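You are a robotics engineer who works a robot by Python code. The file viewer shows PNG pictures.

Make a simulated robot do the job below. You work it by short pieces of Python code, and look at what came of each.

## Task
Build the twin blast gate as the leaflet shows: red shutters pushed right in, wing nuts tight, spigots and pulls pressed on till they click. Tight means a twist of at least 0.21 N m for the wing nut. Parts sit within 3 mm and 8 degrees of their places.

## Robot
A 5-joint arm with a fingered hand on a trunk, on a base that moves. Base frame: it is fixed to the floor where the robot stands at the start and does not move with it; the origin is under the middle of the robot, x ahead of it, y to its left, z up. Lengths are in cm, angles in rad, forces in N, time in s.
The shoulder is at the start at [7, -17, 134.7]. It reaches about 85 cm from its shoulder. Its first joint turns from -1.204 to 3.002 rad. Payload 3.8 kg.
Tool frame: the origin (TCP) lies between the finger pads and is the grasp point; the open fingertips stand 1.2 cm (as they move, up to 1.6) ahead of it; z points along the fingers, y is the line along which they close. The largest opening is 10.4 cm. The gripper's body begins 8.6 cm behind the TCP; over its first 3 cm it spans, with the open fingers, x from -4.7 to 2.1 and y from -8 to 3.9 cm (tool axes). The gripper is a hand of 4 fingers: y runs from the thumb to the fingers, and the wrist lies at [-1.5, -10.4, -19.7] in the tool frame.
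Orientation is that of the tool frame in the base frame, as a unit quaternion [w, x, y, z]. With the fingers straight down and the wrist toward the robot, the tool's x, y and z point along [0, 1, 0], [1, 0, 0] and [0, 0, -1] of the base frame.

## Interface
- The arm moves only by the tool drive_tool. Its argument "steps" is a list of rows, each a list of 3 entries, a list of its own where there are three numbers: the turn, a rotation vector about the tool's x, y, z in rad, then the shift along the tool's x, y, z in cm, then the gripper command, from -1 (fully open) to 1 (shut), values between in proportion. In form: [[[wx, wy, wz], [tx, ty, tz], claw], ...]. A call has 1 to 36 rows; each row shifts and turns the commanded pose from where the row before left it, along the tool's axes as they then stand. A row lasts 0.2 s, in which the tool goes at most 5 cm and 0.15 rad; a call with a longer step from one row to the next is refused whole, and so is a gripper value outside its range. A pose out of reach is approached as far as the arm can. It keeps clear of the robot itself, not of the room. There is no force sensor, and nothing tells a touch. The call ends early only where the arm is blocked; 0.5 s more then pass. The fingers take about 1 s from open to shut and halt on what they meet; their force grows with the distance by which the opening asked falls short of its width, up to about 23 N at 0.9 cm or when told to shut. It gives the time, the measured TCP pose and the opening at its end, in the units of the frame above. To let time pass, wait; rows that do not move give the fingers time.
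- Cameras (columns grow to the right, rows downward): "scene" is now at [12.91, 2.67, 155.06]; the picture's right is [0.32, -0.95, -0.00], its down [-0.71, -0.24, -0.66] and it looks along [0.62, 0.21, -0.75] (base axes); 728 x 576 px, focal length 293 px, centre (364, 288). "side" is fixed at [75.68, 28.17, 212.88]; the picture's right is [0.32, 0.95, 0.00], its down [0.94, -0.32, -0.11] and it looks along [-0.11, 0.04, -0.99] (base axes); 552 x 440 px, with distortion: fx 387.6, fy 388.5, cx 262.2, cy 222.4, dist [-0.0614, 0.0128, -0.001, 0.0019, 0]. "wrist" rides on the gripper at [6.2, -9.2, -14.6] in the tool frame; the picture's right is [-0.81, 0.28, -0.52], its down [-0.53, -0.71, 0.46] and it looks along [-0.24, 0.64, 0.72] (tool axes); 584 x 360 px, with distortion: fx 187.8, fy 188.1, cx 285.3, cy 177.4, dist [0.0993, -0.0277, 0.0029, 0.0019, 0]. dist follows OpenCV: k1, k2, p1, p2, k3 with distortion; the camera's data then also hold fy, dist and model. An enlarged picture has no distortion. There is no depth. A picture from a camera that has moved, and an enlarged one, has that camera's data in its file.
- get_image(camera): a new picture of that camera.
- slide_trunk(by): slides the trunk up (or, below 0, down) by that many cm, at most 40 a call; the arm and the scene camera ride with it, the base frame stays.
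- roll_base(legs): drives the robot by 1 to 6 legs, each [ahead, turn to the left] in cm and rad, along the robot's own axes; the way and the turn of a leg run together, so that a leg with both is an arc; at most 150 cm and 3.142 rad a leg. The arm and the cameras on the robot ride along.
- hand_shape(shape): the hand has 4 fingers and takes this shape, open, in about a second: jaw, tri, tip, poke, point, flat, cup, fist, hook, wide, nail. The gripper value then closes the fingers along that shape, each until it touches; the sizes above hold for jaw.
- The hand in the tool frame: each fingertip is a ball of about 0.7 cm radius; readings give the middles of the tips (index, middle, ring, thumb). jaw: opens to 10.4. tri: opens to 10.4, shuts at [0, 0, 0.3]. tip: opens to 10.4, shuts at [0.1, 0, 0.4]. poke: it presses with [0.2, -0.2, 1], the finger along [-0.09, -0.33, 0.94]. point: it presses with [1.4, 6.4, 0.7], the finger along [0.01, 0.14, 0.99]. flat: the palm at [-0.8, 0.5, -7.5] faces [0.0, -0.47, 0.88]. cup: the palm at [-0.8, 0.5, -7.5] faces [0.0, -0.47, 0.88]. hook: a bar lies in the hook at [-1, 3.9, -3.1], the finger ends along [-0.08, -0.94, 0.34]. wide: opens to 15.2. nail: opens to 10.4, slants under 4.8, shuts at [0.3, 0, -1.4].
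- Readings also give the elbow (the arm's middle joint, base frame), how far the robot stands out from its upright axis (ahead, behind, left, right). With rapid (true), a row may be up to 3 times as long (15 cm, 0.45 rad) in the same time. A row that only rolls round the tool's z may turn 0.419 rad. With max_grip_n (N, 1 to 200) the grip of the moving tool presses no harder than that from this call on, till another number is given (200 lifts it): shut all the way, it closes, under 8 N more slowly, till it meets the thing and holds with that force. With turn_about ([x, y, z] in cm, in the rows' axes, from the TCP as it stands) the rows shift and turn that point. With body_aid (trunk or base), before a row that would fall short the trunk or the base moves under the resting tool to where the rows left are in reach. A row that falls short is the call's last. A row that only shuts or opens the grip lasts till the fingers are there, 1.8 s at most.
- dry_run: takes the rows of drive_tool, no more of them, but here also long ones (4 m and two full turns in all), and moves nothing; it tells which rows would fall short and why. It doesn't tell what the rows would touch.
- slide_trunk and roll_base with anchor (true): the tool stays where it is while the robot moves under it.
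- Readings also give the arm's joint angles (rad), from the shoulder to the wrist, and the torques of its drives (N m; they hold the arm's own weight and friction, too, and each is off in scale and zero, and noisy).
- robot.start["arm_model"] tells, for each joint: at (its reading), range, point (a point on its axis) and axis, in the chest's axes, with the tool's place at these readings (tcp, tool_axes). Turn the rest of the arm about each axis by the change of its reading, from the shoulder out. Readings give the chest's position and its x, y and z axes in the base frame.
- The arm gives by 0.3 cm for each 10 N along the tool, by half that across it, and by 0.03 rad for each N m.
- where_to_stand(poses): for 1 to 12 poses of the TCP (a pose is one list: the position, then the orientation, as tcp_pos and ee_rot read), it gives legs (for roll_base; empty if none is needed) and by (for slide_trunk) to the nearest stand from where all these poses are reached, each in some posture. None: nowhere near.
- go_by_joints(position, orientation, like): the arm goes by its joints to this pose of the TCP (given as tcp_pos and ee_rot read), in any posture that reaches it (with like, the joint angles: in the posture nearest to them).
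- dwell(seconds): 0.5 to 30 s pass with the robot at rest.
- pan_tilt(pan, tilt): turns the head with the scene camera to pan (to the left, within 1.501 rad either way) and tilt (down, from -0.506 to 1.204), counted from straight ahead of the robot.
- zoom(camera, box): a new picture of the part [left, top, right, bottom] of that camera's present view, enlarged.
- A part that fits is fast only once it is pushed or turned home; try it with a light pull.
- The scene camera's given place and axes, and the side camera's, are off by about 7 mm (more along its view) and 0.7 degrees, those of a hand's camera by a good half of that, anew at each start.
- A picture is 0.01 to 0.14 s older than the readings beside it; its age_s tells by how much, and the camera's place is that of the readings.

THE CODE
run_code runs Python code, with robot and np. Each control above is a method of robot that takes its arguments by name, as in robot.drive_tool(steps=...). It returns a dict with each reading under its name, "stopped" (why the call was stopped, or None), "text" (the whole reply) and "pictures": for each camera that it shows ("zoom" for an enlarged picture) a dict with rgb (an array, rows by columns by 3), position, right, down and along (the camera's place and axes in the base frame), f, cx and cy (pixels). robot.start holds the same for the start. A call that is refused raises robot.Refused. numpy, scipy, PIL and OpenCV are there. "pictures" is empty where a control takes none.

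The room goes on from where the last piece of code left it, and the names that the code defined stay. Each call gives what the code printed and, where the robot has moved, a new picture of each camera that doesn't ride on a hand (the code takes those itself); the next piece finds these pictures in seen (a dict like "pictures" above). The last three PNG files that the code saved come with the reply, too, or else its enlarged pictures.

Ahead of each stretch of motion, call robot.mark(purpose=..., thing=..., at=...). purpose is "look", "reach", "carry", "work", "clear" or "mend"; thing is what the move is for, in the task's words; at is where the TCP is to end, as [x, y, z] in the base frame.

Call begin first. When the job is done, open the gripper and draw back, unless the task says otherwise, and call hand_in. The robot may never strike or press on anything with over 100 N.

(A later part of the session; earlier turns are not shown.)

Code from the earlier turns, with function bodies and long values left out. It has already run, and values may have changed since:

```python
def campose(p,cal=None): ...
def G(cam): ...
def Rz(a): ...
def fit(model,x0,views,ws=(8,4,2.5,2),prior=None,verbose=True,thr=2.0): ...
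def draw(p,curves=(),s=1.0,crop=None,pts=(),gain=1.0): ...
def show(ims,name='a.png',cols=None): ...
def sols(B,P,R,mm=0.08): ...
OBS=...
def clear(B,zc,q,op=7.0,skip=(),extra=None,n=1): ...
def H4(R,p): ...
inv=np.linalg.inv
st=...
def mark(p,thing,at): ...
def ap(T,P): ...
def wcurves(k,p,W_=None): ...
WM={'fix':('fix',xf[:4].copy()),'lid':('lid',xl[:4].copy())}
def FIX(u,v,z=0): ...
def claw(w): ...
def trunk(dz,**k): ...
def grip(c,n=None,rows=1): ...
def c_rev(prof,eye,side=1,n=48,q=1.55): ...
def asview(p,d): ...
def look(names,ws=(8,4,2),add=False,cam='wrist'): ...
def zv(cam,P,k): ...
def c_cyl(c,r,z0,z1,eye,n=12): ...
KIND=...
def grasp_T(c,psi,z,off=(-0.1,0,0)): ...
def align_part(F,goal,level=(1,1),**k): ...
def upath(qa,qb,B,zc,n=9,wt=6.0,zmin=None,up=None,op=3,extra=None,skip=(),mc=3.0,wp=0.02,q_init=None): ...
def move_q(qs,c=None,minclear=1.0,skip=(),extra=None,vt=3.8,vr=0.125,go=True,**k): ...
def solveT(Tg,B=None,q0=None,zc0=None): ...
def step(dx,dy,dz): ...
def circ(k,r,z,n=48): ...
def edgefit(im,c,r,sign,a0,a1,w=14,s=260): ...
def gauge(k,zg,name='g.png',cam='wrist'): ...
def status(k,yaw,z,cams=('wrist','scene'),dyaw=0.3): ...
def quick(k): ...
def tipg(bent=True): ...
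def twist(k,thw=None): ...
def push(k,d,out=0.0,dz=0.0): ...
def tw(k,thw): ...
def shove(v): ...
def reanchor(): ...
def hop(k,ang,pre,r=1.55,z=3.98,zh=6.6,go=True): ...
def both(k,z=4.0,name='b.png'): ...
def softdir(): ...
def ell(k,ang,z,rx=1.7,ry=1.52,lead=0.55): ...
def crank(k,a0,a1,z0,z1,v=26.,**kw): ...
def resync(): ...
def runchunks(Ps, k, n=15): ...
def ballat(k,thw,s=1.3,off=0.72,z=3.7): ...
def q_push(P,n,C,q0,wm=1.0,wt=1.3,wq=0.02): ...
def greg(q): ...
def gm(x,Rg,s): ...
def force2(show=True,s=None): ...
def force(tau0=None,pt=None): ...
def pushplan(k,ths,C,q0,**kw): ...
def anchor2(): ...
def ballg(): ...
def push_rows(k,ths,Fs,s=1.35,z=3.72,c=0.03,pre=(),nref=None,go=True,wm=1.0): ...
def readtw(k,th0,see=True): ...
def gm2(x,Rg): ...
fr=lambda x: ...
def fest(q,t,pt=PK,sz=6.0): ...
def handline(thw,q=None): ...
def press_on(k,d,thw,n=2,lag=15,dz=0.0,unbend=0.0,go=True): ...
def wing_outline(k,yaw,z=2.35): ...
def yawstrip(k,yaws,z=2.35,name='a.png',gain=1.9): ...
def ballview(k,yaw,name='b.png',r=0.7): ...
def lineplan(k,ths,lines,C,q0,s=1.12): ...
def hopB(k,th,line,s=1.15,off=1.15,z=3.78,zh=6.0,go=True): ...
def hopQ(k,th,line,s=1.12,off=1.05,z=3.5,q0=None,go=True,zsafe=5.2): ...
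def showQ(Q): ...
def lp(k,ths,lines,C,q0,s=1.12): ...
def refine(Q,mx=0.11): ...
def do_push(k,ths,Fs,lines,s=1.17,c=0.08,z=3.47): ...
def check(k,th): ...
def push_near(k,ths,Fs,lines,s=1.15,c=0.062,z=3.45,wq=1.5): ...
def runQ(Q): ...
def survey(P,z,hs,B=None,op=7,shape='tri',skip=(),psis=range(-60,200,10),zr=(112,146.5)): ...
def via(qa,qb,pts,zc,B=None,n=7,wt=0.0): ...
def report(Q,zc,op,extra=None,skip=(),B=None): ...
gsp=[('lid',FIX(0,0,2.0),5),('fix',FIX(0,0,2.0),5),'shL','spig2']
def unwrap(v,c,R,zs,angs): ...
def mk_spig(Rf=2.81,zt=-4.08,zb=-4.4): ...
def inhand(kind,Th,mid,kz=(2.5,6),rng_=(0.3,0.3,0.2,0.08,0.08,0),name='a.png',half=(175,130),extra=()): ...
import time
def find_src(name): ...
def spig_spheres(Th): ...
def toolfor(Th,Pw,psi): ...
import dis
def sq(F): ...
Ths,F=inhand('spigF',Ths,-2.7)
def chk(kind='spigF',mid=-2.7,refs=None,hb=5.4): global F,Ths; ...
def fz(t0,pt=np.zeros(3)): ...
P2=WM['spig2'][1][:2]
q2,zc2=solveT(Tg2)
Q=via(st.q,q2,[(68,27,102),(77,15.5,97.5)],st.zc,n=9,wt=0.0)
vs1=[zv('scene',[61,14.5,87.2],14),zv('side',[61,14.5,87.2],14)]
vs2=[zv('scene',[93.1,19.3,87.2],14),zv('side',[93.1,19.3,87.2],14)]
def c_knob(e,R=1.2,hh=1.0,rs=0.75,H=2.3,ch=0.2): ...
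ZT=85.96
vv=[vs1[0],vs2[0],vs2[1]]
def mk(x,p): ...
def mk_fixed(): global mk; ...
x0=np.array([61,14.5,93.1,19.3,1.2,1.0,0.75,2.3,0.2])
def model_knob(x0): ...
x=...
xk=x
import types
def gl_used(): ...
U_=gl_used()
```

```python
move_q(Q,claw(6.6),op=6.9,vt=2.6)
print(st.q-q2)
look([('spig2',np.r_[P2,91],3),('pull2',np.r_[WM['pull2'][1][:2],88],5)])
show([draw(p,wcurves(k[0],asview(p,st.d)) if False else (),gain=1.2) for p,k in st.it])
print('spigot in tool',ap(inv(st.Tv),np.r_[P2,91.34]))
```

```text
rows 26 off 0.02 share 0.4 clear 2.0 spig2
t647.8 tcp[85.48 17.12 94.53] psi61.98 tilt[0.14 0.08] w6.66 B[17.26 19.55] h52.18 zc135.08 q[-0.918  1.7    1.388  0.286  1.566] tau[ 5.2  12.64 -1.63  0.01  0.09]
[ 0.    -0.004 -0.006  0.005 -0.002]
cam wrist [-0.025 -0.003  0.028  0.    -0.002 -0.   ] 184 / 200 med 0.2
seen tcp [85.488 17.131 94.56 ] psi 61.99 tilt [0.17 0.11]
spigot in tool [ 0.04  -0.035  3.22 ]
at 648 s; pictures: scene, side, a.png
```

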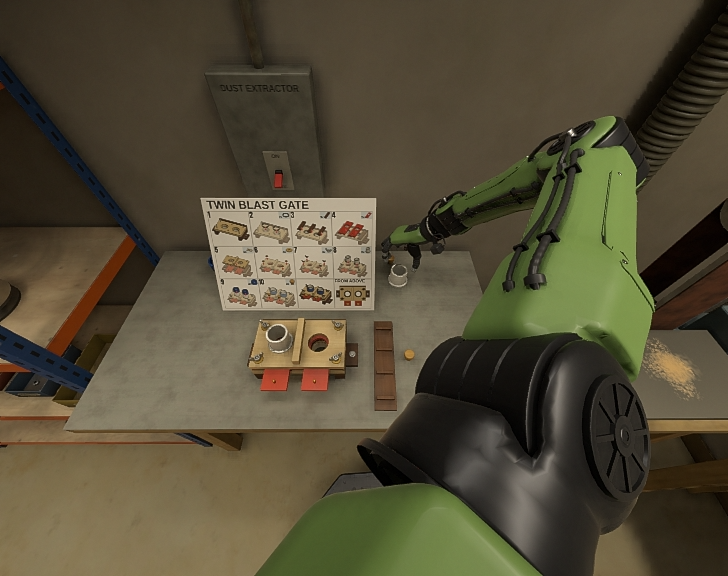

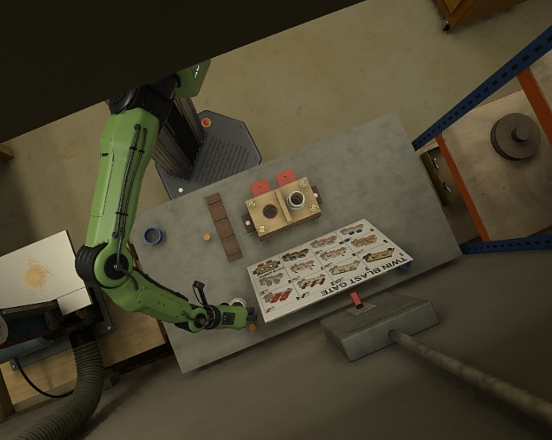

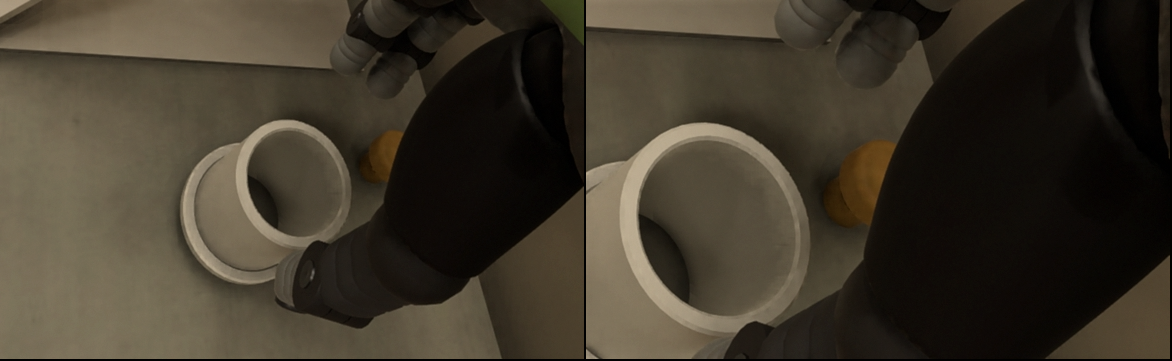

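```python
trunk(90.6-st.Tv[2,3])
grip(1,12,rows=5)
Ths=inv(st.T)@H4(np.eye(3),np.r_[P2,91.34]); Ths[:3,3]=[-0.05,-0.08,-0.72]
OBS.pop('spig2',None); exs=spig_spheres(Ths)
TgR=toolfor(Ths,FIX(0.04,-4.33,6.55),94); qR,zcR=solveT(TgR); print(qR,zcR,clear(st.B,zcR,qR,6.2,('legR','legL','fix'),None,n=3))
for zt in (141,145,148):
    print(zt); Q=upath(st.q,qR,st.B,zt,n=8,wt=2.0,op=4.5,extra=exs,mc=3.5)
```

```text
t648.9 tcp[85.47 17.13 90.71] psi61.98 tilt[0.14 0.08] w6.66 B[17.48 19.55] h52.18 zc131.05 q[-0.916  1.702  1.389  0.286  1.567] tau[ 5.48 12.09 -1.72 -0.07  0.05]
t651.0 tcp[85.47 17.1  90.66] psi61.98 tilt[0.14 0.08] w3.85 B[17.51 19.54] h52.18 zc131.04 q[-0.916  1.7    1.389  0.286  1.566] tau[ 5.12 12.84 -1.66  0.    0.06]
tips [[0.85, 2.51, 0.5], [-0.9, 2.37, 0.39], [-2.55, -0.68, -6.26], [-0.01, -2.93, 0.31]]
[-0.758  2.165  2.289 -0.212  1.609] 127.3654340604672 [(0.5, 'handle'), (1.0, 'spigL'), (2.0, 'nutFR')]
141
[81. 16. 97.] psi 64 tilt 1 (3.5, 'leaf') | [77. 17. 95.] psi 69 tilt 2 (3.3, 'leaf') | [72. 20. 96.] psi 76 tilt 3 (3.3, 'leaf') | [70. 26. 99.] psi 84 tilt 2 (3.6, 'nutBR') | [ 68.  31. 103.] psi 91 tilt 1 (3.4, 'nutBR') | [ 66.  33. 106.] psi 94 tilt 1 (5.9, 'nutBR') | [ 64.  35. 108.] psi 95 tilt 0 (7.8, 'nutBR') | [ 62.  36. 109.] psi 94 tilt 0 (8.4, 'spigL') | [ 60.  36. 110.] psi 93 tilt 0 (9.2, 'spigL') | 
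145
[ 82.  16. 102.] psi 63 tilt 0 (3.4, 'leaf') | [ 79.  17. 101.] psi 67 tilt 0 (3.5, 'leaf') | [ 76.  19. 100.] psi 71 tilt 1 (3.4, 'leaf') | [ 74.  22. 101.] psi 75 tilt 0 (3.5, 'leaf') | [ 72.  25. 103.] psi 79 tilt 0 (5.8, 'leaf') | [ 69.  29. 106.] psi 83 tilt 0 (5.9, 'nutBR') | [ 66.  32. 108.] psi 87 tilt 0 (8.4, 'nutBR') | [ 63.  35. 111.] psi 90 tilt 0 (11.0, 'spigL') | [ 60.  36. 114.] psi 93 tilt 0 (12.9, 'spigL') | 
148
[ 82.  17. 105.] psi 64 tilt 0 (3.4, 'leaf') | [ 79.  18. 104.] psi 68 tilt 1 (3.5, 'leaf') | [ 76.  21. 105.] psi 73 tilt 0 (3.7, 'leaf') | [ 74.  24. 106.] psi 77 tilt 0 (5.4, 'leaf') | [ 71.  27. 108.] psi 81 tilt 0 (8.3, 'leaf') | [ 69.  30. 110.] psi 85 tilt 0 (9.8, 'nutBR') | [ 66.  33. 112.] psi 88 tilt 0 (12.2, 'nutBR') | [ 63.  35. 115.] psi 91 tilt 0 (13.4, 'sander') | [ 60.  36. 117.] psi 93 tilt 0 (13.4, 'sander') |
at 651 s; pictures: scene, side
```

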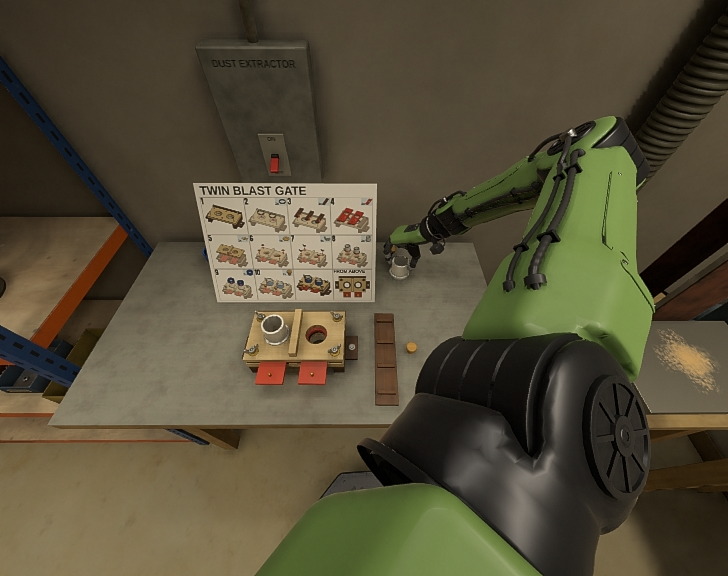

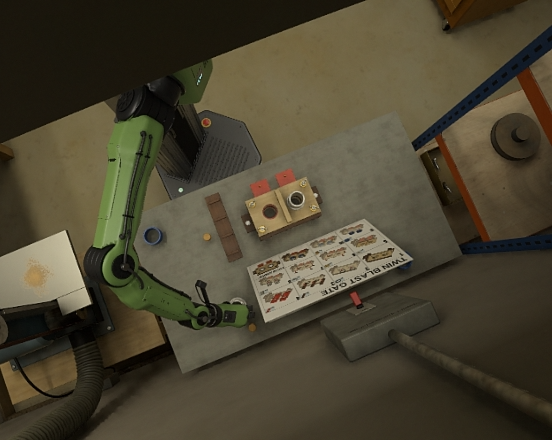

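```python
print([clear(st.B,z_,st.q,4.5,('legR','legL','table'),exs) for z_ in (133,136,139,142,145)])
mark('carry','second white spigot into the right hole of the lid',TgR[:3,3])
trunk(145-st.zc)
Q=upath(st.q,qR,st.B,st.zc,n=8,wt=2.0,op=4.5,extra=exs,mc=3.5)
move_q(Q,1,extra=exs,op=4.5,vt=2.4)
print(st.q-qR)
trunk(zcR+1.7-st.zc)
gsp=[('lid',FIX(0,0,2),5),('fix',FIX(0,0,2),5),'shL','pull2']
refR=[('lid',FIX(0,-4.35,2.1),2.2),('lid',FIX(-4,-7,2.1),3),('shR',FIX(-8,-4.33,0.8),3)]
chk(refs=refR)
```

```text
[(3.63299893218499, 'pull2'), (3.6483418585804928, 'leaf'), (3.011895307780702, 'leaf'), (2.4546269190071954, 'leaf'), (2.4040407654437783, 'leaf')]
t653.2 tcp[ 85.62  17.09 104.7 ] psi61.98 tilt[0.25 0.06] w3.85 B[17.46 19.67] h52.18 zc145.05 q[-0.918  1.702  1.389  0.286  1.567] tau[ 4.98 13.46 -1.67  0.14  0.1 ]
[ 83.  16. 102.] psi 63 tilt 0 (3.4, 'leaf') | [ 79.  17. 101.] psi 66 tilt 0 (3.5, 'leaf') | [ 76.  19. 100.] psi 70 tilt 1 (3.4, 'leaf') | [ 74.  22. 102.] psi 75 tilt 0 (3.5, 'leaf') | [ 72.  26. 103.] psi 79 tilt 0 (5.9, 'leaf') | [ 69.  29. 106.] psi 83 tilt 0 (6.1, 'nutBR') | [ 66.  32. 108.] psi 87 tilt 0 (8.6, 'nutBR') | [ 63.  35. 111.] psi 90 tilt 0 (11.0, 'spigL') | [ 60.  37. 114.] psi 93 tilt 0 (12.9, 'spigL') | 
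rows 19 off 0.03 share 0.4 clear 2.5 leaf
t657.5 tcp[ 60.11  36.51 114.39] psi93.90 tilt[-0.11 -0.12] w3.85 B[17.4  19.67] h52.18 zc145.13 q[-0.761  2.168  2.292 -0.218  1.611] tau[7.66 7.96 0.38 0.04 0.11]
[-0.003  0.003  0.003 -0.006  0.002]
t659.9 tcp[60.1  36.38 98.36] psi93.90 tilt[-0.11 -0.  ] w3.75 B[17.37 19.7 ] h52.18 zc128.96 q[-0.759  2.168  2.293 -0.218  1.613] tau[ 7.26  7.9  -0.14 -0.06  0.07]
cam wrist [ 0.029 -0.097 -0.018  0.001  0.     0.001] 327 / 434 med 0.15
seen tcp [60.03  36.576 98.45 ] psi 93.86 tilt [-0.02  0.01]
cam scene [-0.043 -0.018 -0.021 -0.     0.    -0.   ] 426 / 544 med 0.21
scores [309, 309, 309, 309]
[-0.    -0.     0.001 -0.     0.     0.   ] wrist:154/248 med0.37 scene:204/248 med0.26
in tool [ 0.14 -0.22 -0.68] axis in tool [-1.2  0.2] tilt (gate) [1.2 0.2] tips [[0.85, 2.51, 0.5], [-0.75, 2.3, 0.36], [0.07, -3.03, 0.24]]
top [-0.378 -4.372  8.229] bottom [-0.491 -4.39   2.83 ]
   push: gate [ 0.1  2.3 -2.7] tool [-0.1  2.3  2.7] resid [ 0.1 -1.3 -0.4  0.3  0.1] sd [2.5 2.7 2.8]
at 660 s; pictures: scene, side, a.png
```

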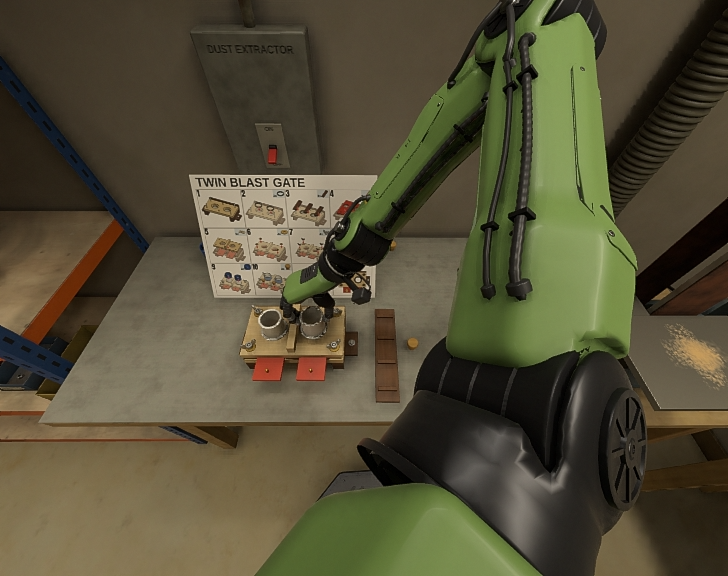

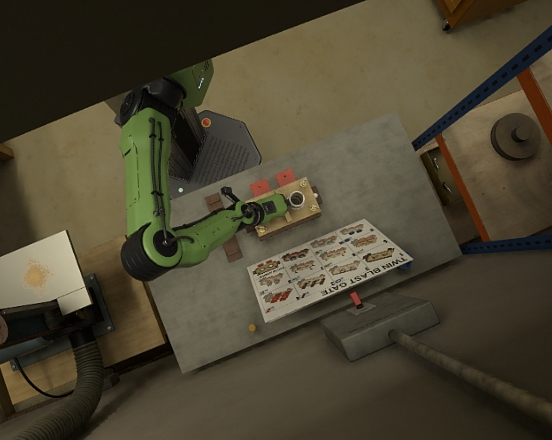

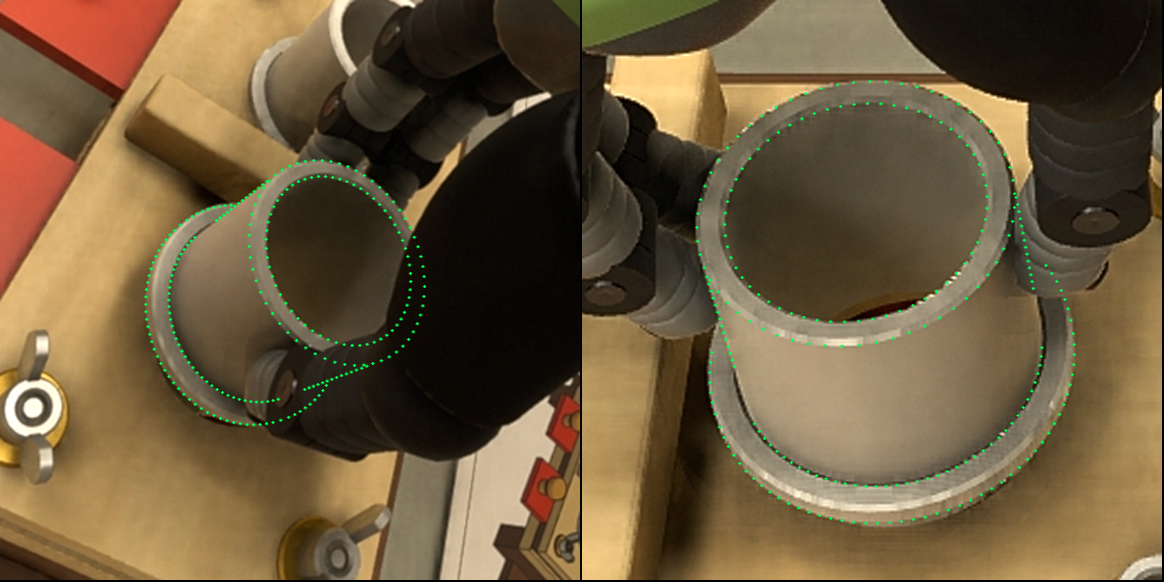

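```python
align_part(sq(F),(0.04,-4.33,7.8),level=(1,1))
chk(refs=refR)
```

```text
dq [ 0.002 -0.003  0.    -0.016 -0.014] trunk -0.45 err (np.float64(0.0), array([-0.,  0.,  0.]))
t660.7 tcp[60.57 36.62 98.22] psi93.90 tilt[-1.38  0.18] w3.68 B[17.38 19.75] h52.18 zc128.96 q[-0.757  2.161  2.292 -0.236  1.592] tau[ 7.33  9.56  0.23 -0.06  0.07]
t661.3 tcp[60.54 36.57 97.93] psi93.90 tilt[-1.38  0.18] w3.66 B[17.36 19.65] h52.18 zc128.39 q[-0.756  2.164  2.292 -0.234  1.595] tau[ 8.24  9.46 -0.04  0.08  0.07]
cam wrist [-0.123 -0.016 -0.004  0.001 -0.001 -0.   ] 329 / 419 med 0.13
seen tcp [60.536 36.645 97.975] psi 93.81 tilt [-1.33  0.31]
cam scene [-0.05  -0.05  -0.083 -0.     0.001  0.   ] 436 / 556 med 0.2
scores [311, 311, 310, 310]
[-0.001 -0.     0.002 -0.    -0.    -0.   ] wrist:159/248 med0.34 scene:211/248 med0.30
in tool [ 0.12 -0.23 -0.65] axis in tool [-1.2 -0.1] tilt (gate) [-0.1 -0.4] tips [[0.85, 2.51, 0.5], [-0.75, 2.3, 0.36], [0.07, -3.03, 0.24]]
top [ 0.137 -4.348  7.72 ] bottom [ 0.145 -4.311  2.32 ]
   push: gate [-0.   0.6  1.5] tool [-0.   0.6 -1.5] resid [ 0.1  0.7 -0.9  1.  -0.4] sd [2.6 2.7 2.8]
at 661 s; pictures: scene, side, a.png
```

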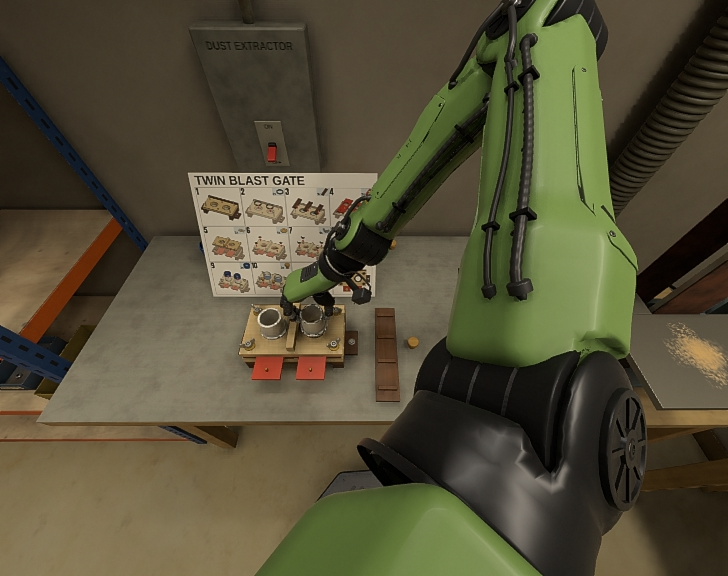

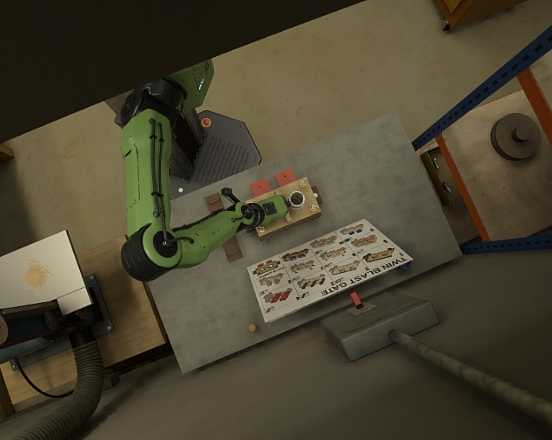

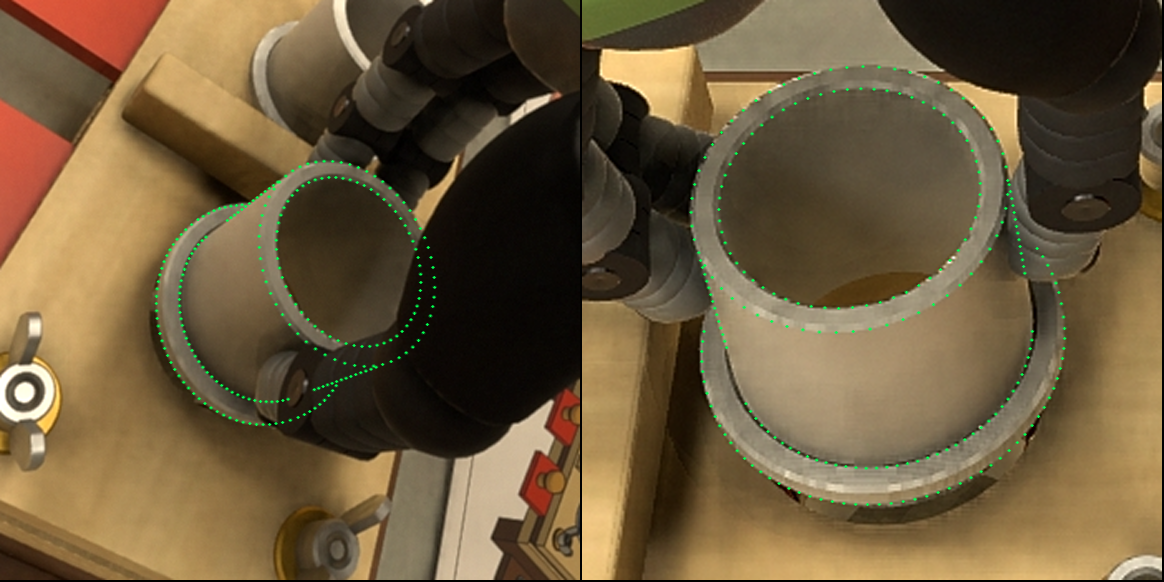

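```python
step(-0.075,-0.01,-0.75)
chk(refs=refR); tau_a=st.tau.copy()
```

```text
dq [-0.    -0.     0.003 -0.003 -0.   ] trunk -0.75 err (np.float64(0.0), array([-0.,  0.,  0.]))
t662.0 tcp[60.41 36.49 97.89] psi93.90 tilt[-1.38  0.18] w3.66 B[17.46 19.63] h52.18 zc128.64 q[-0.759  2.157  2.297 -0.239  1.588] tau[ 7.43  9.08  0.78 -0.11 -0.03]
t662.7 tcp[60.51 36.41 97.13] psi93.90 tilt[-1.38  0.18] w3.69 B[17.45 19.61] h52.19 zc127.88 q[-0.759  2.157  2.297 -0.241  1.588] tau[ 7.38  8.62  0.5  -0.09 -0.02]
cam wrist [-0.101 -0.028  0.084  0.    -0.     0.001] 295 / 384 med 0.14
seen tcp [60.404 36.523 97.175] psi 93.88 tilt [-1.33  0.34]
cam scene [-0.016 -0.016 -0.064 -0.     0.    -0.   ] 408 / 512 med 0.18
scores [309, 308, 308, 308]
[ 0.    -0.    -0.001  0.    -0.     0.   ] wrist:159/248 med0.34 scene:209/248 med0.30
in tool [ 0.08 -0.23 -0.68] axis in tool [-1.6 -0.3] tilt (gate) [ 0.3 -0.7] tips [[0.85, 2.51, 0.5], [-0.75, 2.3, 0.36], [-0.03, -2.98, 0.31]]
top [ 0.038 -4.462  6.944] bottom [ 0.012 -4.398  1.545]
   push: gate [ 0.6 -6.6  3.6] tool [-0.7 -6.6 -3.6] resid [ 0.2 -0.3  0.6 -0.4 -0.1] sd [2.6 2.7 2.9]
at 663 s; pictures: scene, side, a.png
```

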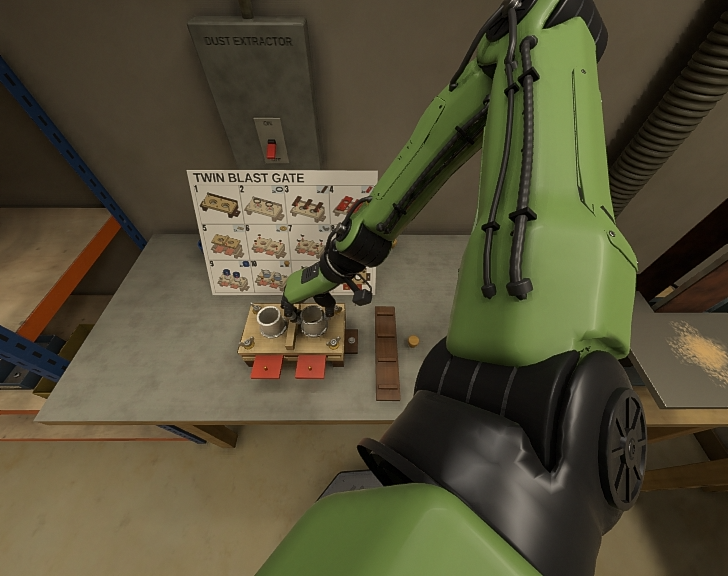

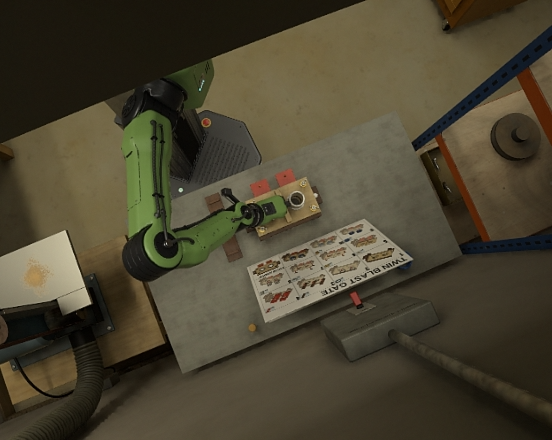

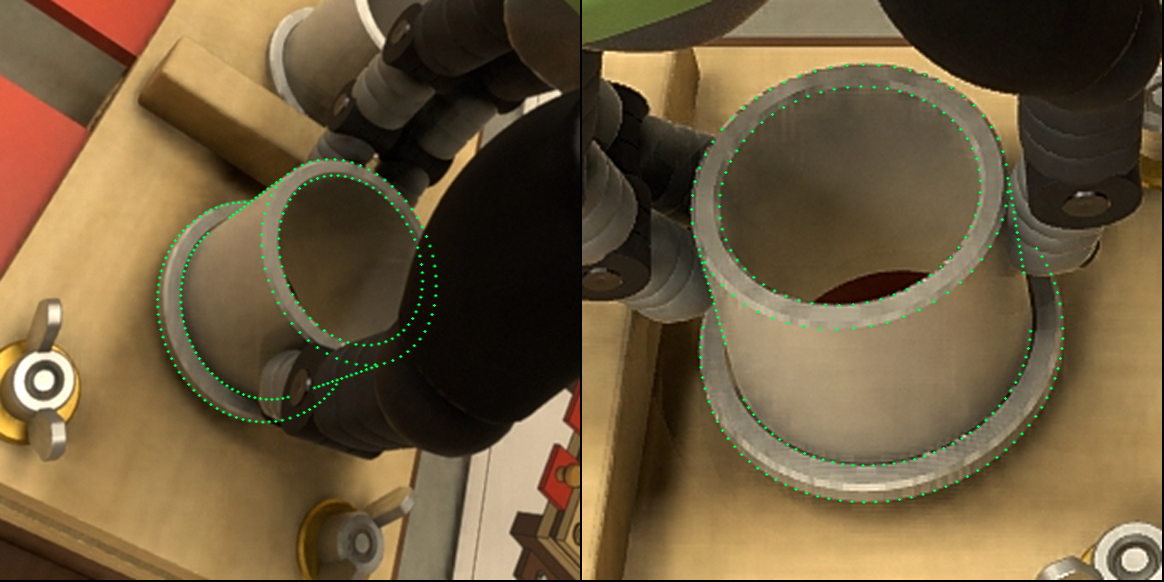

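```python
mark('work','press the second white spigot home till it clicks',st.T[:3,3]-[0,0,0.7])
grip(1,20,rows=1)
trunk(-1.25)
chk(refs=refR); fz(tau_a)
```

```text
t663.2 tcp[60.49 36.38 97.16] psi93.90 tilt[-1.39  0.3 ] w3.63 B[17.43 19.6 ] h52.19 zc127.9 q[-0.759  2.154  2.297 -0.241  1.587] tau[7.08 8.84 0.3  0.01 0.09]
tips [[0.85, 2.51, 0.5], [-0.91, 2.2, 0.29], [-2.46, -0.46, -6.51], [-0.03, -2.98, 0.31]]
t663.9 tcp[60.35 36.7  96.5 ] psi93.79 tilt[-1.62  0.29] w3.68 B[17.12 19.36] h52.16 zc126.52 q[-0.745  2.18   2.299 -0.239  1.613] tau[2.13 7.62 0.84 0.32 0.01]
cam wrist [-0.083 -0.066 -0.012 -0.     0.001  0.002] 273 / 348 med 0.16
seen tcp [60.345 36.753 96.55 ] psi 93.66 tilt [-1.62  0.38]
cam scene [-0.058 -0.058 -0.091 -0.     0.    -0.   ] 406 / 521 med 0.19
scores [273, 272, 272, 271]
[-0.001  0.     0.002 -0.001  0.     0.   ] wrist:140/248 med0.32 scene:193/248 med0.34
in tool [ 0.02 -0.33 -0.89] axis in tool [-1.6  0.3] tilt (gate) [-0.  -0.1] tips [[0.79, 2.32, 0.37], [-0.92, 2.2, 0.26], [-0.16, -3.1, 0.33]]
top [ 0.045 -4.328  6.537] bottom [ 0.045 -4.32   1.137]
   push: gate [ -1.5  -2.4 -13. ] tool [ 1.9 -2.5 13. ] resid [-0.7  0.1 -0.4 -0.1  0.8] sd [2.5 2.6 2.7]
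   change of push (gate) [ -2.5   9.4 -20.8]
at 664 s; pictures: scene, side, a.png
```

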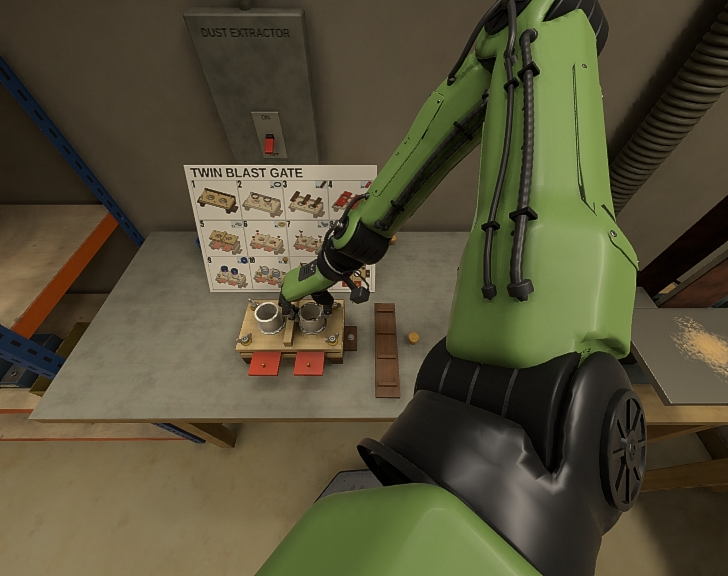

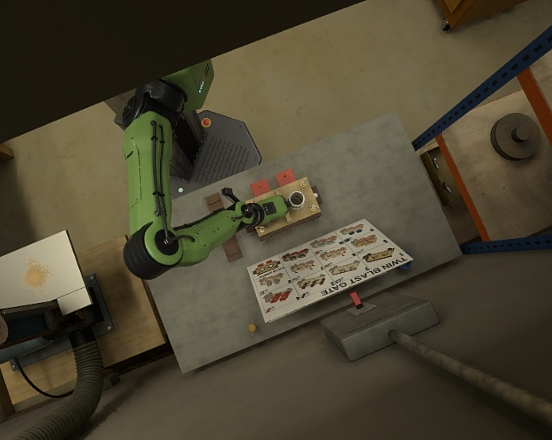

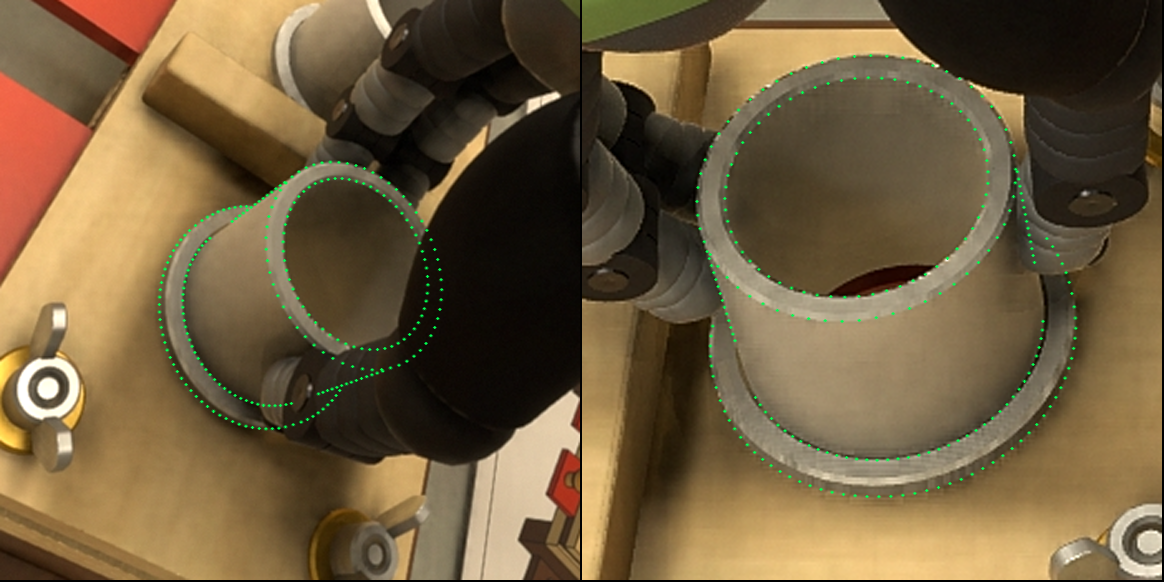

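```python
mark('work','check the second white spigot with a light pull',st.T[:3,3]+[0,0,0.8])
trunk(0.72)
grip(1,3,rows=2)
trunk(0.5)
chk(refs=refR); fz(tau_a)
```

```text
t664.5 tcp[60.38 36.58 96.63] psi93.90 tilt[-1.26  0.07] w3.59 B[17.36 19.73] h52.21 zc127.38 q[-0.757  2.164  2.295 -0.237  1.595] tau[ 7.23  8.12 -0.8  -0.07 -0.03]
t665.4 tcp[60.41 36.53 96.66] psi93.90 tilt[-1.27  0.3 ] w3.85 B[17.31 19.67] h52.19 zc127.27 q[-0.756  2.161  2.295 -0.237  1.592] tau[ 6.18  7.89  0.09 -0.2   0.  ]
tips [[0.92, 2.52, 0.41], [-0.97, 2.34, 0.4], [-2.46, -0.46, -6.51], [0.01, -3.12, 0.35]]
t666.2 tcp[60.48 36.43 96.88] psi93.90 tilt[-1.15  0.08] w3.85 B[17.39 19.66] h52.19 zc127.8 q[-0.763  2.154  2.293 -0.239  1.585] tau[7.8  9.78 0.79 0.02 0.07]
cam wrist [0.009 0.004 0.013 0.    0.    0.001] 302 / 374 med 0.12
seen tcp [60.438 36.517 96.933] psi 93.84 tilt [-1.28  0.27]
cam scene [-0.049 -0.035 -0.031 -0.     0.    -0.   ] 397 / 512 med 0.22
scores [274, 273, 272, 272]
[ 0.001  0.    -0.001  0.    -0.    -0.   ] wrist:133/248 med0.45 scene:191/248 med0.34
in tool [ 0.12 -0.1  -0.52] axis in tool [-1.2  0.1] tilt (gate) [-0.1 -0.2] tips [[0.87, 2.69, 0.45], [-0.9, 2.56, 0.5], [-0.06, -3.11, 0.27]]
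top [ 0.036 -4.337  6.55 ] bottom [ 0.041 -4.319  1.15 ]
   push: gate [-0.2 -2.1  2.8] tool [ 0.1 -2.1 -2.8] resid [-0.2  1.3  0.7 -0.5 -0. ] sd [2.6 2.7 2.9]
   change of push (gate) [-0.9  4.8 -1.2]
at 666 s; pictures: scene, side, a.png
```

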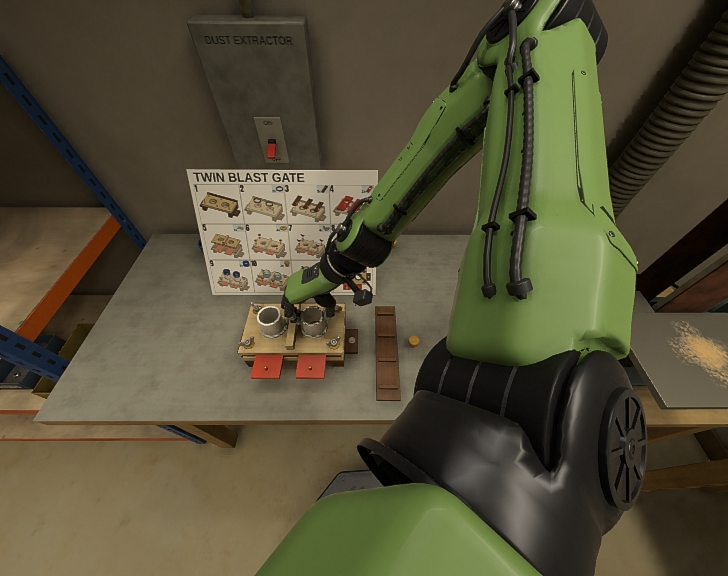

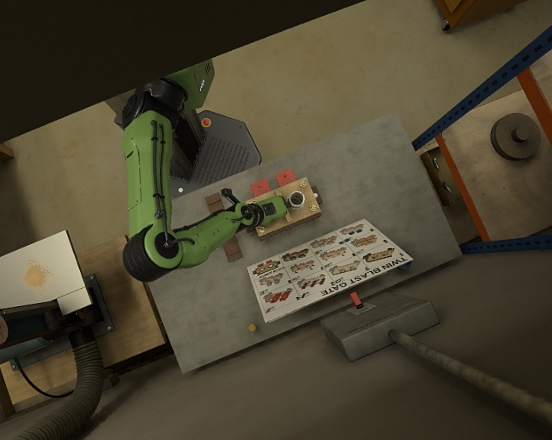

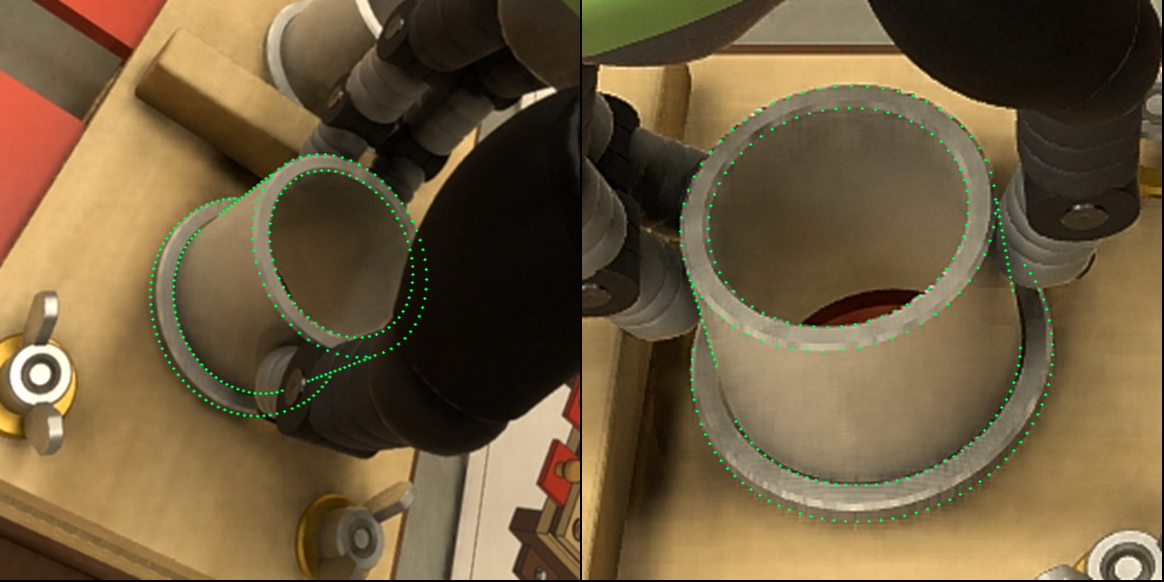

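```python
WM['spigR']=('spigF',np.r_[FIX(0.04,-4.325,6.55),0.0]); WM.pop('spig2',None)
OBS['spigR']=(FIX(0.04,-4.325,4.3),np.array([2.4,2.4,2.25]),None)
v1=zv('side',[55,-2.3,87.4],10); v2=zv('side',[88.7,72.4,87.4],10); v3=zv('scene',[88.7,72.4,87.4],10)
show([draw(v,gain=1.6) for v in (v1,v2,v3)],cols=3)
print('col1'); o=survey([55,-2.3],88.3,[0,10,20,30,40],op=7.2,skip=('col1',),psis=range(-30,200,15))
print('R'); o=survey(FIX(0.04,-4.33,0)[:2],96.0,[-10,0,10,20,30,40,50,60,70,80],op=6.6,skip=('spigR',),psis=range(-30,200,15))
print('L'); o=survey(FIX(0.04,4.37,0)[:2],96.0,[0,10,20,30,40,50,60,70,80,90],op=6.6,skip=('spigL',),psis=range(-30,200,15))
```

```text
col1
 h 0 -15:129/0.2 45:119/2.2 60:119/2.2 75:117/2.3 90:115/2.4
 h 10 -15:133/0.5 30:127/1.7 45:128/1.8 60:128/1.8 75:128/2.0 90:127/2.1
 h 20 15:135/1.1 30:135/1.3 45:135/1.4
 h 30 30:144/0.9 45:141/1.1
R
 h 50 90:124/2.2!handle-0 105:123/2.3!handle-0 120:121/2.3!handle-0 135:116/2.4!handle-0
 h 60 30:139/0.5!handle0 75:133/1.8!handle-0 90:134/1.8!handle-0 105:134/1.9!handle-0 120:134/2.0!handle-0 135:133/2.1!handle-0 150:132/2.2!nutBR-0
 h 70 30:141/0.8!handle0 60:139/1.3!handle-0 75:141/1.4!handle-0
 h 80 0:141/0.8!nutBR1 15:141/1.0!handle1
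L
 h 60 75:125/2.4!nutBL-0 90:124/2.3!handle-0 105:123/2.3!handle-0 120:121/2.3!nutFL-0 135:116/2.4!nutFL-0
 h 70 30:136/0.5!nutBL-0 60:132/2.1!nutBL-0 75:133/1.9!nutBL-0 90:134/1.9!handle-0 105:134/1.9!handle-0 120:134/2.0!nutFL-0 135:133/2.0!nutFL-0 150:132/2.1!nutFL-0 165:131/2.3!nutFL-0
 h 80 15:138/0.7!nutBL0 30:142/0.7!nutBL-0 75:140/1.4!nutBL-0 90:141/1.5!handle-0
 h 90 30:144/1.0!nutBL-0
at 666 s; pictures: a.png
```

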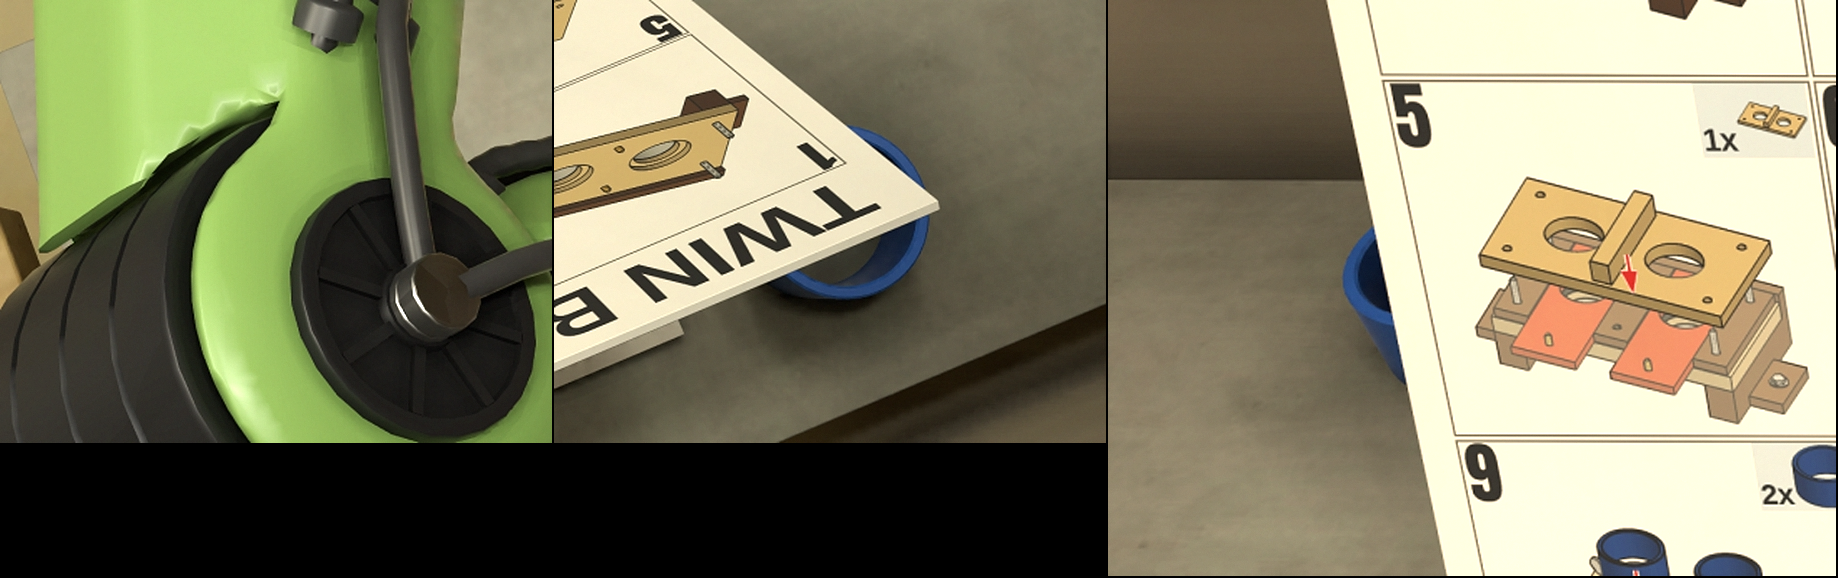

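```python
print({k:(np.round(v[0],1).tolist(),np.round(v[1],1).tolist()) for k,v in OBS.items()})
for k,(i,yw) in {'nutFR':((-4.2,-8.7),120),'nutBR':((4.2,-8.7),65),'nutFL':((-4.2,8.7),121),'nutBL':((4.2,8.7),58)}.items():
    OBS[k]=(FIX(i[0],i[1],3.15),np.array([1.55,0.45,1.0]),Rz(0.065+np.radians(yw)))
def best(P,z,B2,op,shape,skip,hs,psis,zr=(112,146.5),jmin=0.22):
    keep=st.r['shape']; st.r['shape']=shape; o=[]
    for h in hs:
        Bh=np.r_[B2,np.radians(h)]
        for psi in psis:
            T=grasp_T(P,np.radians(psi),z,off=(0,0,0))
            for zc,q,br in sols(Bh,T[:3,3],T[:3,:3],0.15):
                if zr[0]<zc<zr[1] and abs(q[1]-np.pi/2)>jmin:
                    c=clear(Bh,zc,q,op,('table','fix')+tuple(skip)); o.append((round(c[0],1),c[1],h,psi,round(zc),round(q[1],1)))
    st.r['shape']=keep; o.sort(key=lambda a:-a[0]); return o
t_=time.time()
for B2 in [(17.4,35),(17.4,50),(17.4,65),(25,35),(25,50),(25,65)]:
    o=best([88.7,72.4],88.4,B2,7.0,'tri',('col2',),range(20,120,10),range(-60,75,15))
    print(B2,o[:6])
print(time.time()-t_)
```

```text
{'table': ([69.8, 41.4, 83.5], [27.0, 50.0, 2.1]), 'leaf': ([80.6, 45.2, 99.4], [15.1, 21.0, 0.3]), 'wall': ([106.8, 43.8, 120.0], [10, 200, 130]), 'box': ([96.5, 48.3, 122.0], [4, 11, 13]), 'switch': ([91, 48, 114], [2.5, 1.5, 2.5]), 'shelf': ([68, 145, 100], [24, 49, 110]), 'sander': ([72, -48, 48], [26, 33, 48]), 'belt': ([80, -50, 110], [18, 25, 50]), 'legR': ([52.5, -2.5, 41.0], [3.6, 3.6, 41.0]), 'legL': ([47.0, 82.5, 41.0], [3.6, 3.6, 41.0]), 'fix': ([60.0, 40.7, 89.5], [6.0, 10.5, 3.5]), 'stud0': ([55.3, 49.0, 92.6], [0.3, 0.3, 1.6]), 'stud1': ([63.7, 49.5, 92.6], [0.3, 0.3, 1.6]), 'stud2': ([56.4, 31.6, 92.6], [0.3, 0.3, 1.6]), 'stud3': ([64.8, 32.2, 92.6], [0.3, 0.3, 1.6]), 'rail': ([66.6, 41.2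, 88.9], [0.6, 10.5, 3.0]), 'col1': ([54.8, -2.3, 87.4], [2.8, 2.8, 1.4]), 'col2': ([88.5, 72.4, 87.4], [2.8, 2.8, 1.4]), 'pull1': ([61.0, 14.6, 87.2], [1.2, 1.2, 1.3]), 'pull2': ([93.1, 19.4, 87.2], [1.2, 1.2, 1.3]), 'hose': ([93, -27, 140], [7, 9, 50]), 'handle': ([60.0, 40.7, 94.0], [5.5, 0.8, 1.0]), 'shL': ([51.4, 44.6, 91.4], [2.3, 2.8, 0.4]), 'pinL': ([51.0, 44.6, 92.2], [0.3, 0.3, 0.5]), 'shR': ([52.0, 35.9, 91.4], [2.3, 2.8, 0.4]), 'pinR': ([51.5, 35.8, 92.2], [0.3, 0.3, 0.5]), 'rib1': ([50.4, 20.2, 87.2], [0.3, 2.0, 0.4]), 'rib2': ([56.4, 20.5, 87.2], [0.3, 2.0, 0.4]), 'rib3': ([62.4, 20.8, 87.2], [0.3, 2.0, 0.4]), 'rib4': ([68.4, 21.1, 87.2], [0.3, 2.0, 0.4]), 'nutBL': ([63.6, 49.7, 94.2], [1.6, 1.6, 0.9]), 'nutFL': ([55.2, 49.1, 94.2], [1.6, 1.6, 0.9]), 'nutBR': ([64.8, 32.3, 94.2], [1.6, 1.6, 0.9]), 'nutFR': ([56.4, 31.8, 94.2], [1.6, 1.6, 0.9]), 'spigL': ([59.8, 45.1, 95.2], [2.4, 2.4, 2.2]), 'spigR': ([60.3, 36.4, 95.2], [2.4, 2.4, 2.2])}
(17.4, 35) [(1.3, 'wall', 90, -45, 124, np.float64(0.9)), (0.7, 'wall', 90, -30, 134, np.float64(0.8)), (0.3, 'wall', 80, -15, 126, np.float64(0.8)), (0.3, 'wall', 80, 0, 137, np.float64(0.7)), (0.3, 'wall', 90, -15, 139, np.float64(0.8)), (-1.2, 'leaf', 70, 15, 136, np.float64(0.5))]
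(17.4, 50) [(2.3, 'wall', 80, -60, 139, np.float64(0.7)), (1.3, 'wall', 80, -45, 143, np.float64(0.7)), (0.7, 'wall', 70, -30, 134, np.float64(0.7)), (0.3, 'wall', 60, 0, 135, np.float64(0.5)), (0.3, 'wall', 70, -15, 140, np.float64(0.7)), (-1.2, 'leaf', 50, 15, 138, np.float64(0.4))]
(17.4, 65) [(-1.9, 'legL', 40, 0, 135, np.float64(0.4)), (-1.9, 'legL', 50, -30, 120, np.float64(0.7)), (-1.9, 'legL', 50, -15, 135, np.float64(0.6)), (-1.9, 'legL', 60, -60, 134, np.float64(0.7)), (-1.9, 'legL', 60, -45, 138, np.float64(0.7)), (-1.9, 'legL', 60, -30, 142, np.float64(0.7))]
(25, 35) [(2.3, 'wall', 90, -60, 134, np.float64(0.7)), (1.3, 'wall', 90, -45, 138, np.float64(0.7)), (0.7, 'wall', 90, -30, 142, np.float64(0.7)), (0.3, 'wall', 80, -15, 128, np.float64(0.7)), (0.3, 'wall', 80, 0, 137, np.float64(0.6)), (-1.2, 'leaf', 70, 15, 132, np.float64(0.5))]
(25, 50) [(0.7, 'wall', 70, -30, 134, np.float64(0.7)), (0.3, 'wall', 70, -15, 138, np.float64(0.6)), (0.3, 'wall', 70, 0, 144, np.float64(0.6)), (-0.9, 'spigL', 60, 0, 130, np.float64(0.6)), (-1.2, 'leaf', 60, 15, 144, np.float64(0.5)), (-3.7, 'leaf', 90, 45, 141, np.float64(1.2))]
(25, 65) [(-8.4, 'legL', 30, 15, 141, np.float64(0.2)), (-8.4, 'legL', 40, 0, 129, np.float64(0.4)), (-8.4, 'legL', 40, 45, 118, np.float64(2.4)), (-8.4, 'legL', 40, 60, 115, np.float64(2.3)), (-8.4, 'legL', 50, -15, 133, np.float64(0.6)), (-8.4, 'legL', 50, 0, 142, np.float64(0.5))]
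0.5527284145355225
at 666 s; pictures: none, as the robot has not moved
```

```python
t_=time.time()
for B2 in [(17.4,35),(17.4,42),(17.4,50),(22,30),(22,36),(22,42),(22,48),(26,30),(26,36),(26,42)]:
    o=best([88.7,72.4],88.4,B2,7.0,'tri',('col2',),range(50,120,5),range(-100,15,10))
    o2=best(WM['pull2'][1][:2],88.3,B2,3.6,'tri',('pull2',),range(-10,90,5),range(-30,140,10))
    print(B2,'col2',[a[:5]+(float(a[5]),) for a in o[:3]],'\n    pull2',[a[:5]+(float(a[5]),) for a in o2[:3]])
print(time.time()-t_)
```

```text
(17.4, 35) col2 [(1.6, 'wall', 95, -50, 127, 1.0), (1.1, 'wall', 90, -40, 129, 0.9), (0.7, 'wall', 85, -30, 126, 0.8)] 
    pull2 [(0.5, 'wall', 35, 40, 115, 2.1), (0.5, 'wall', 40, 40, 119, 1.9), (0.5, 'wall', 45, 40, 123, 1.8)]
(17.4, 42) col2 [(2.3, 'wall', 85, -60, 129, 0.8), (1.6, 'wall', 85, -50, 134, 0.8), (1.1, 'wall', 80, -40, 131, 0.8)] 
    pull2 [(0.5, 'wall', 35, 40, 115, 2.0), (0.5, 'wall', 40, 40, 119, 1.8), (0.5, 'wall', 65, 40, 129, 1.3)]
(17.4, 50) col2 [(2.3, 'wall', 75, -60, 132, 0.7), (2.3, 'wall', 80, -60, 139, 0.7), (1.6, 'wall', 75, -50, 136, 0.7)] 
    pull2 [(0.3, 'wall', 35, 30, 116, 1.9), (0.3, 'wall', 60, 30, 124, 1.3), (0.2, 'wall', 30, 20, 116, 2.0)]
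(22, 30) col2 [(2.3, 'wall', 100, -60, 122, 1.0), (1.6, 'wall', 95, -50, 123, 0.9), (1.6, 'wall', 100, -50, 129, 0.9)] 
    pull2 [(0.6, 'wall', 40, 80, 114, 2.0), (0.6, 'wall', 45, 80, 119, 1.9), (0.6, 'wall', 70, 80, 131, 1.3)]
(22, 36) col2 [(2.3, 'wall', 90, -60, 131, 0.8), (1.6, 'wall', 90, -50, 135, 0.8), (1.1, 'wall', 85, -40, 130, 0.8)] 
    pull2 [(0.6, 'wall', 40, 80, 115, 1.9), (0.6, 'wall', 45, 80, 120, 1.8), (0.6, 'wall', 70, 80, 127, 1.3)]
(22, 42) col2 [(2.3, 'wall', 85, -60, 138, 0.7), (1.6, 'wall', 80, -50, 132, 0.7), (1.6, 'wall', 85, -50, 140, 0.7)] 
    pull2 [(0.6, 'wall', 40, 80, 114, 1.9), (0.5, 'wall', 25, 40, 113, 2.2), (0.5, 'wall', 30, 40, 118, 2.0)]
(22, 48) col2 [(2.3, 'wall', 75, -60, 134, 0.7), (2.3, 'wall', 80, -60, 142, 0.7), (1.6, 'wall', 75, -50, 136, 0.7)] 
    pull2 [(0.5, 'wall', 25, 40, 113, 2.1), (0.5, 'wall', 30, 40, 118, 1.9), (0.5, 'wall', 55, 40, 131, 1.3)]
(26, 30) col2 [(2.3, 'wall', 95, -60, 128, 0.8), (1.6, 'wall', 95, -50, 133, 0.8), (1.1, 'wall', 90, -40, 125, 0.8)] 
    pull2 [(0.6, 'wall', 35, 80, 115, 2.1), (0.6, 'wall', 40, 80, 121, 1.9), (0.6, 'wall', 45, 80, 125, 1.8)]
(26, 36) col2 [(2.3, 'wall', 90, -60, 138, 0.7), (1.6, 'wall', 90, -50, 140, 0.7), (1.1, 'wall', 85, -40, 133, 0.7)] 
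    pull2 [(0.6, 'wall', 35, 80, 118, 2.0), (0.6, 'wall', 40, 80, 122, 1.8), (0.6, 'wall', 65, 80, 133, 1.3)]
(26, 42) col2 [(2.3, 'wall', 85, -60, 143, 0.6), (1.6, 'wall', 80, -50, 135, 0.7), (1.6, 'wall', 85, -50, 144, 0.6)] 
    pull2 [(0.6, 'wall', 30, 80, 113, 2.0), (0.6, 'wall', 35, 80, 118, 1.9), (0.6, 'wall', 65, 80, 129, 1.3)]
4.346508264541626
at 666 s; pictures: none, as the robot has not moved
```

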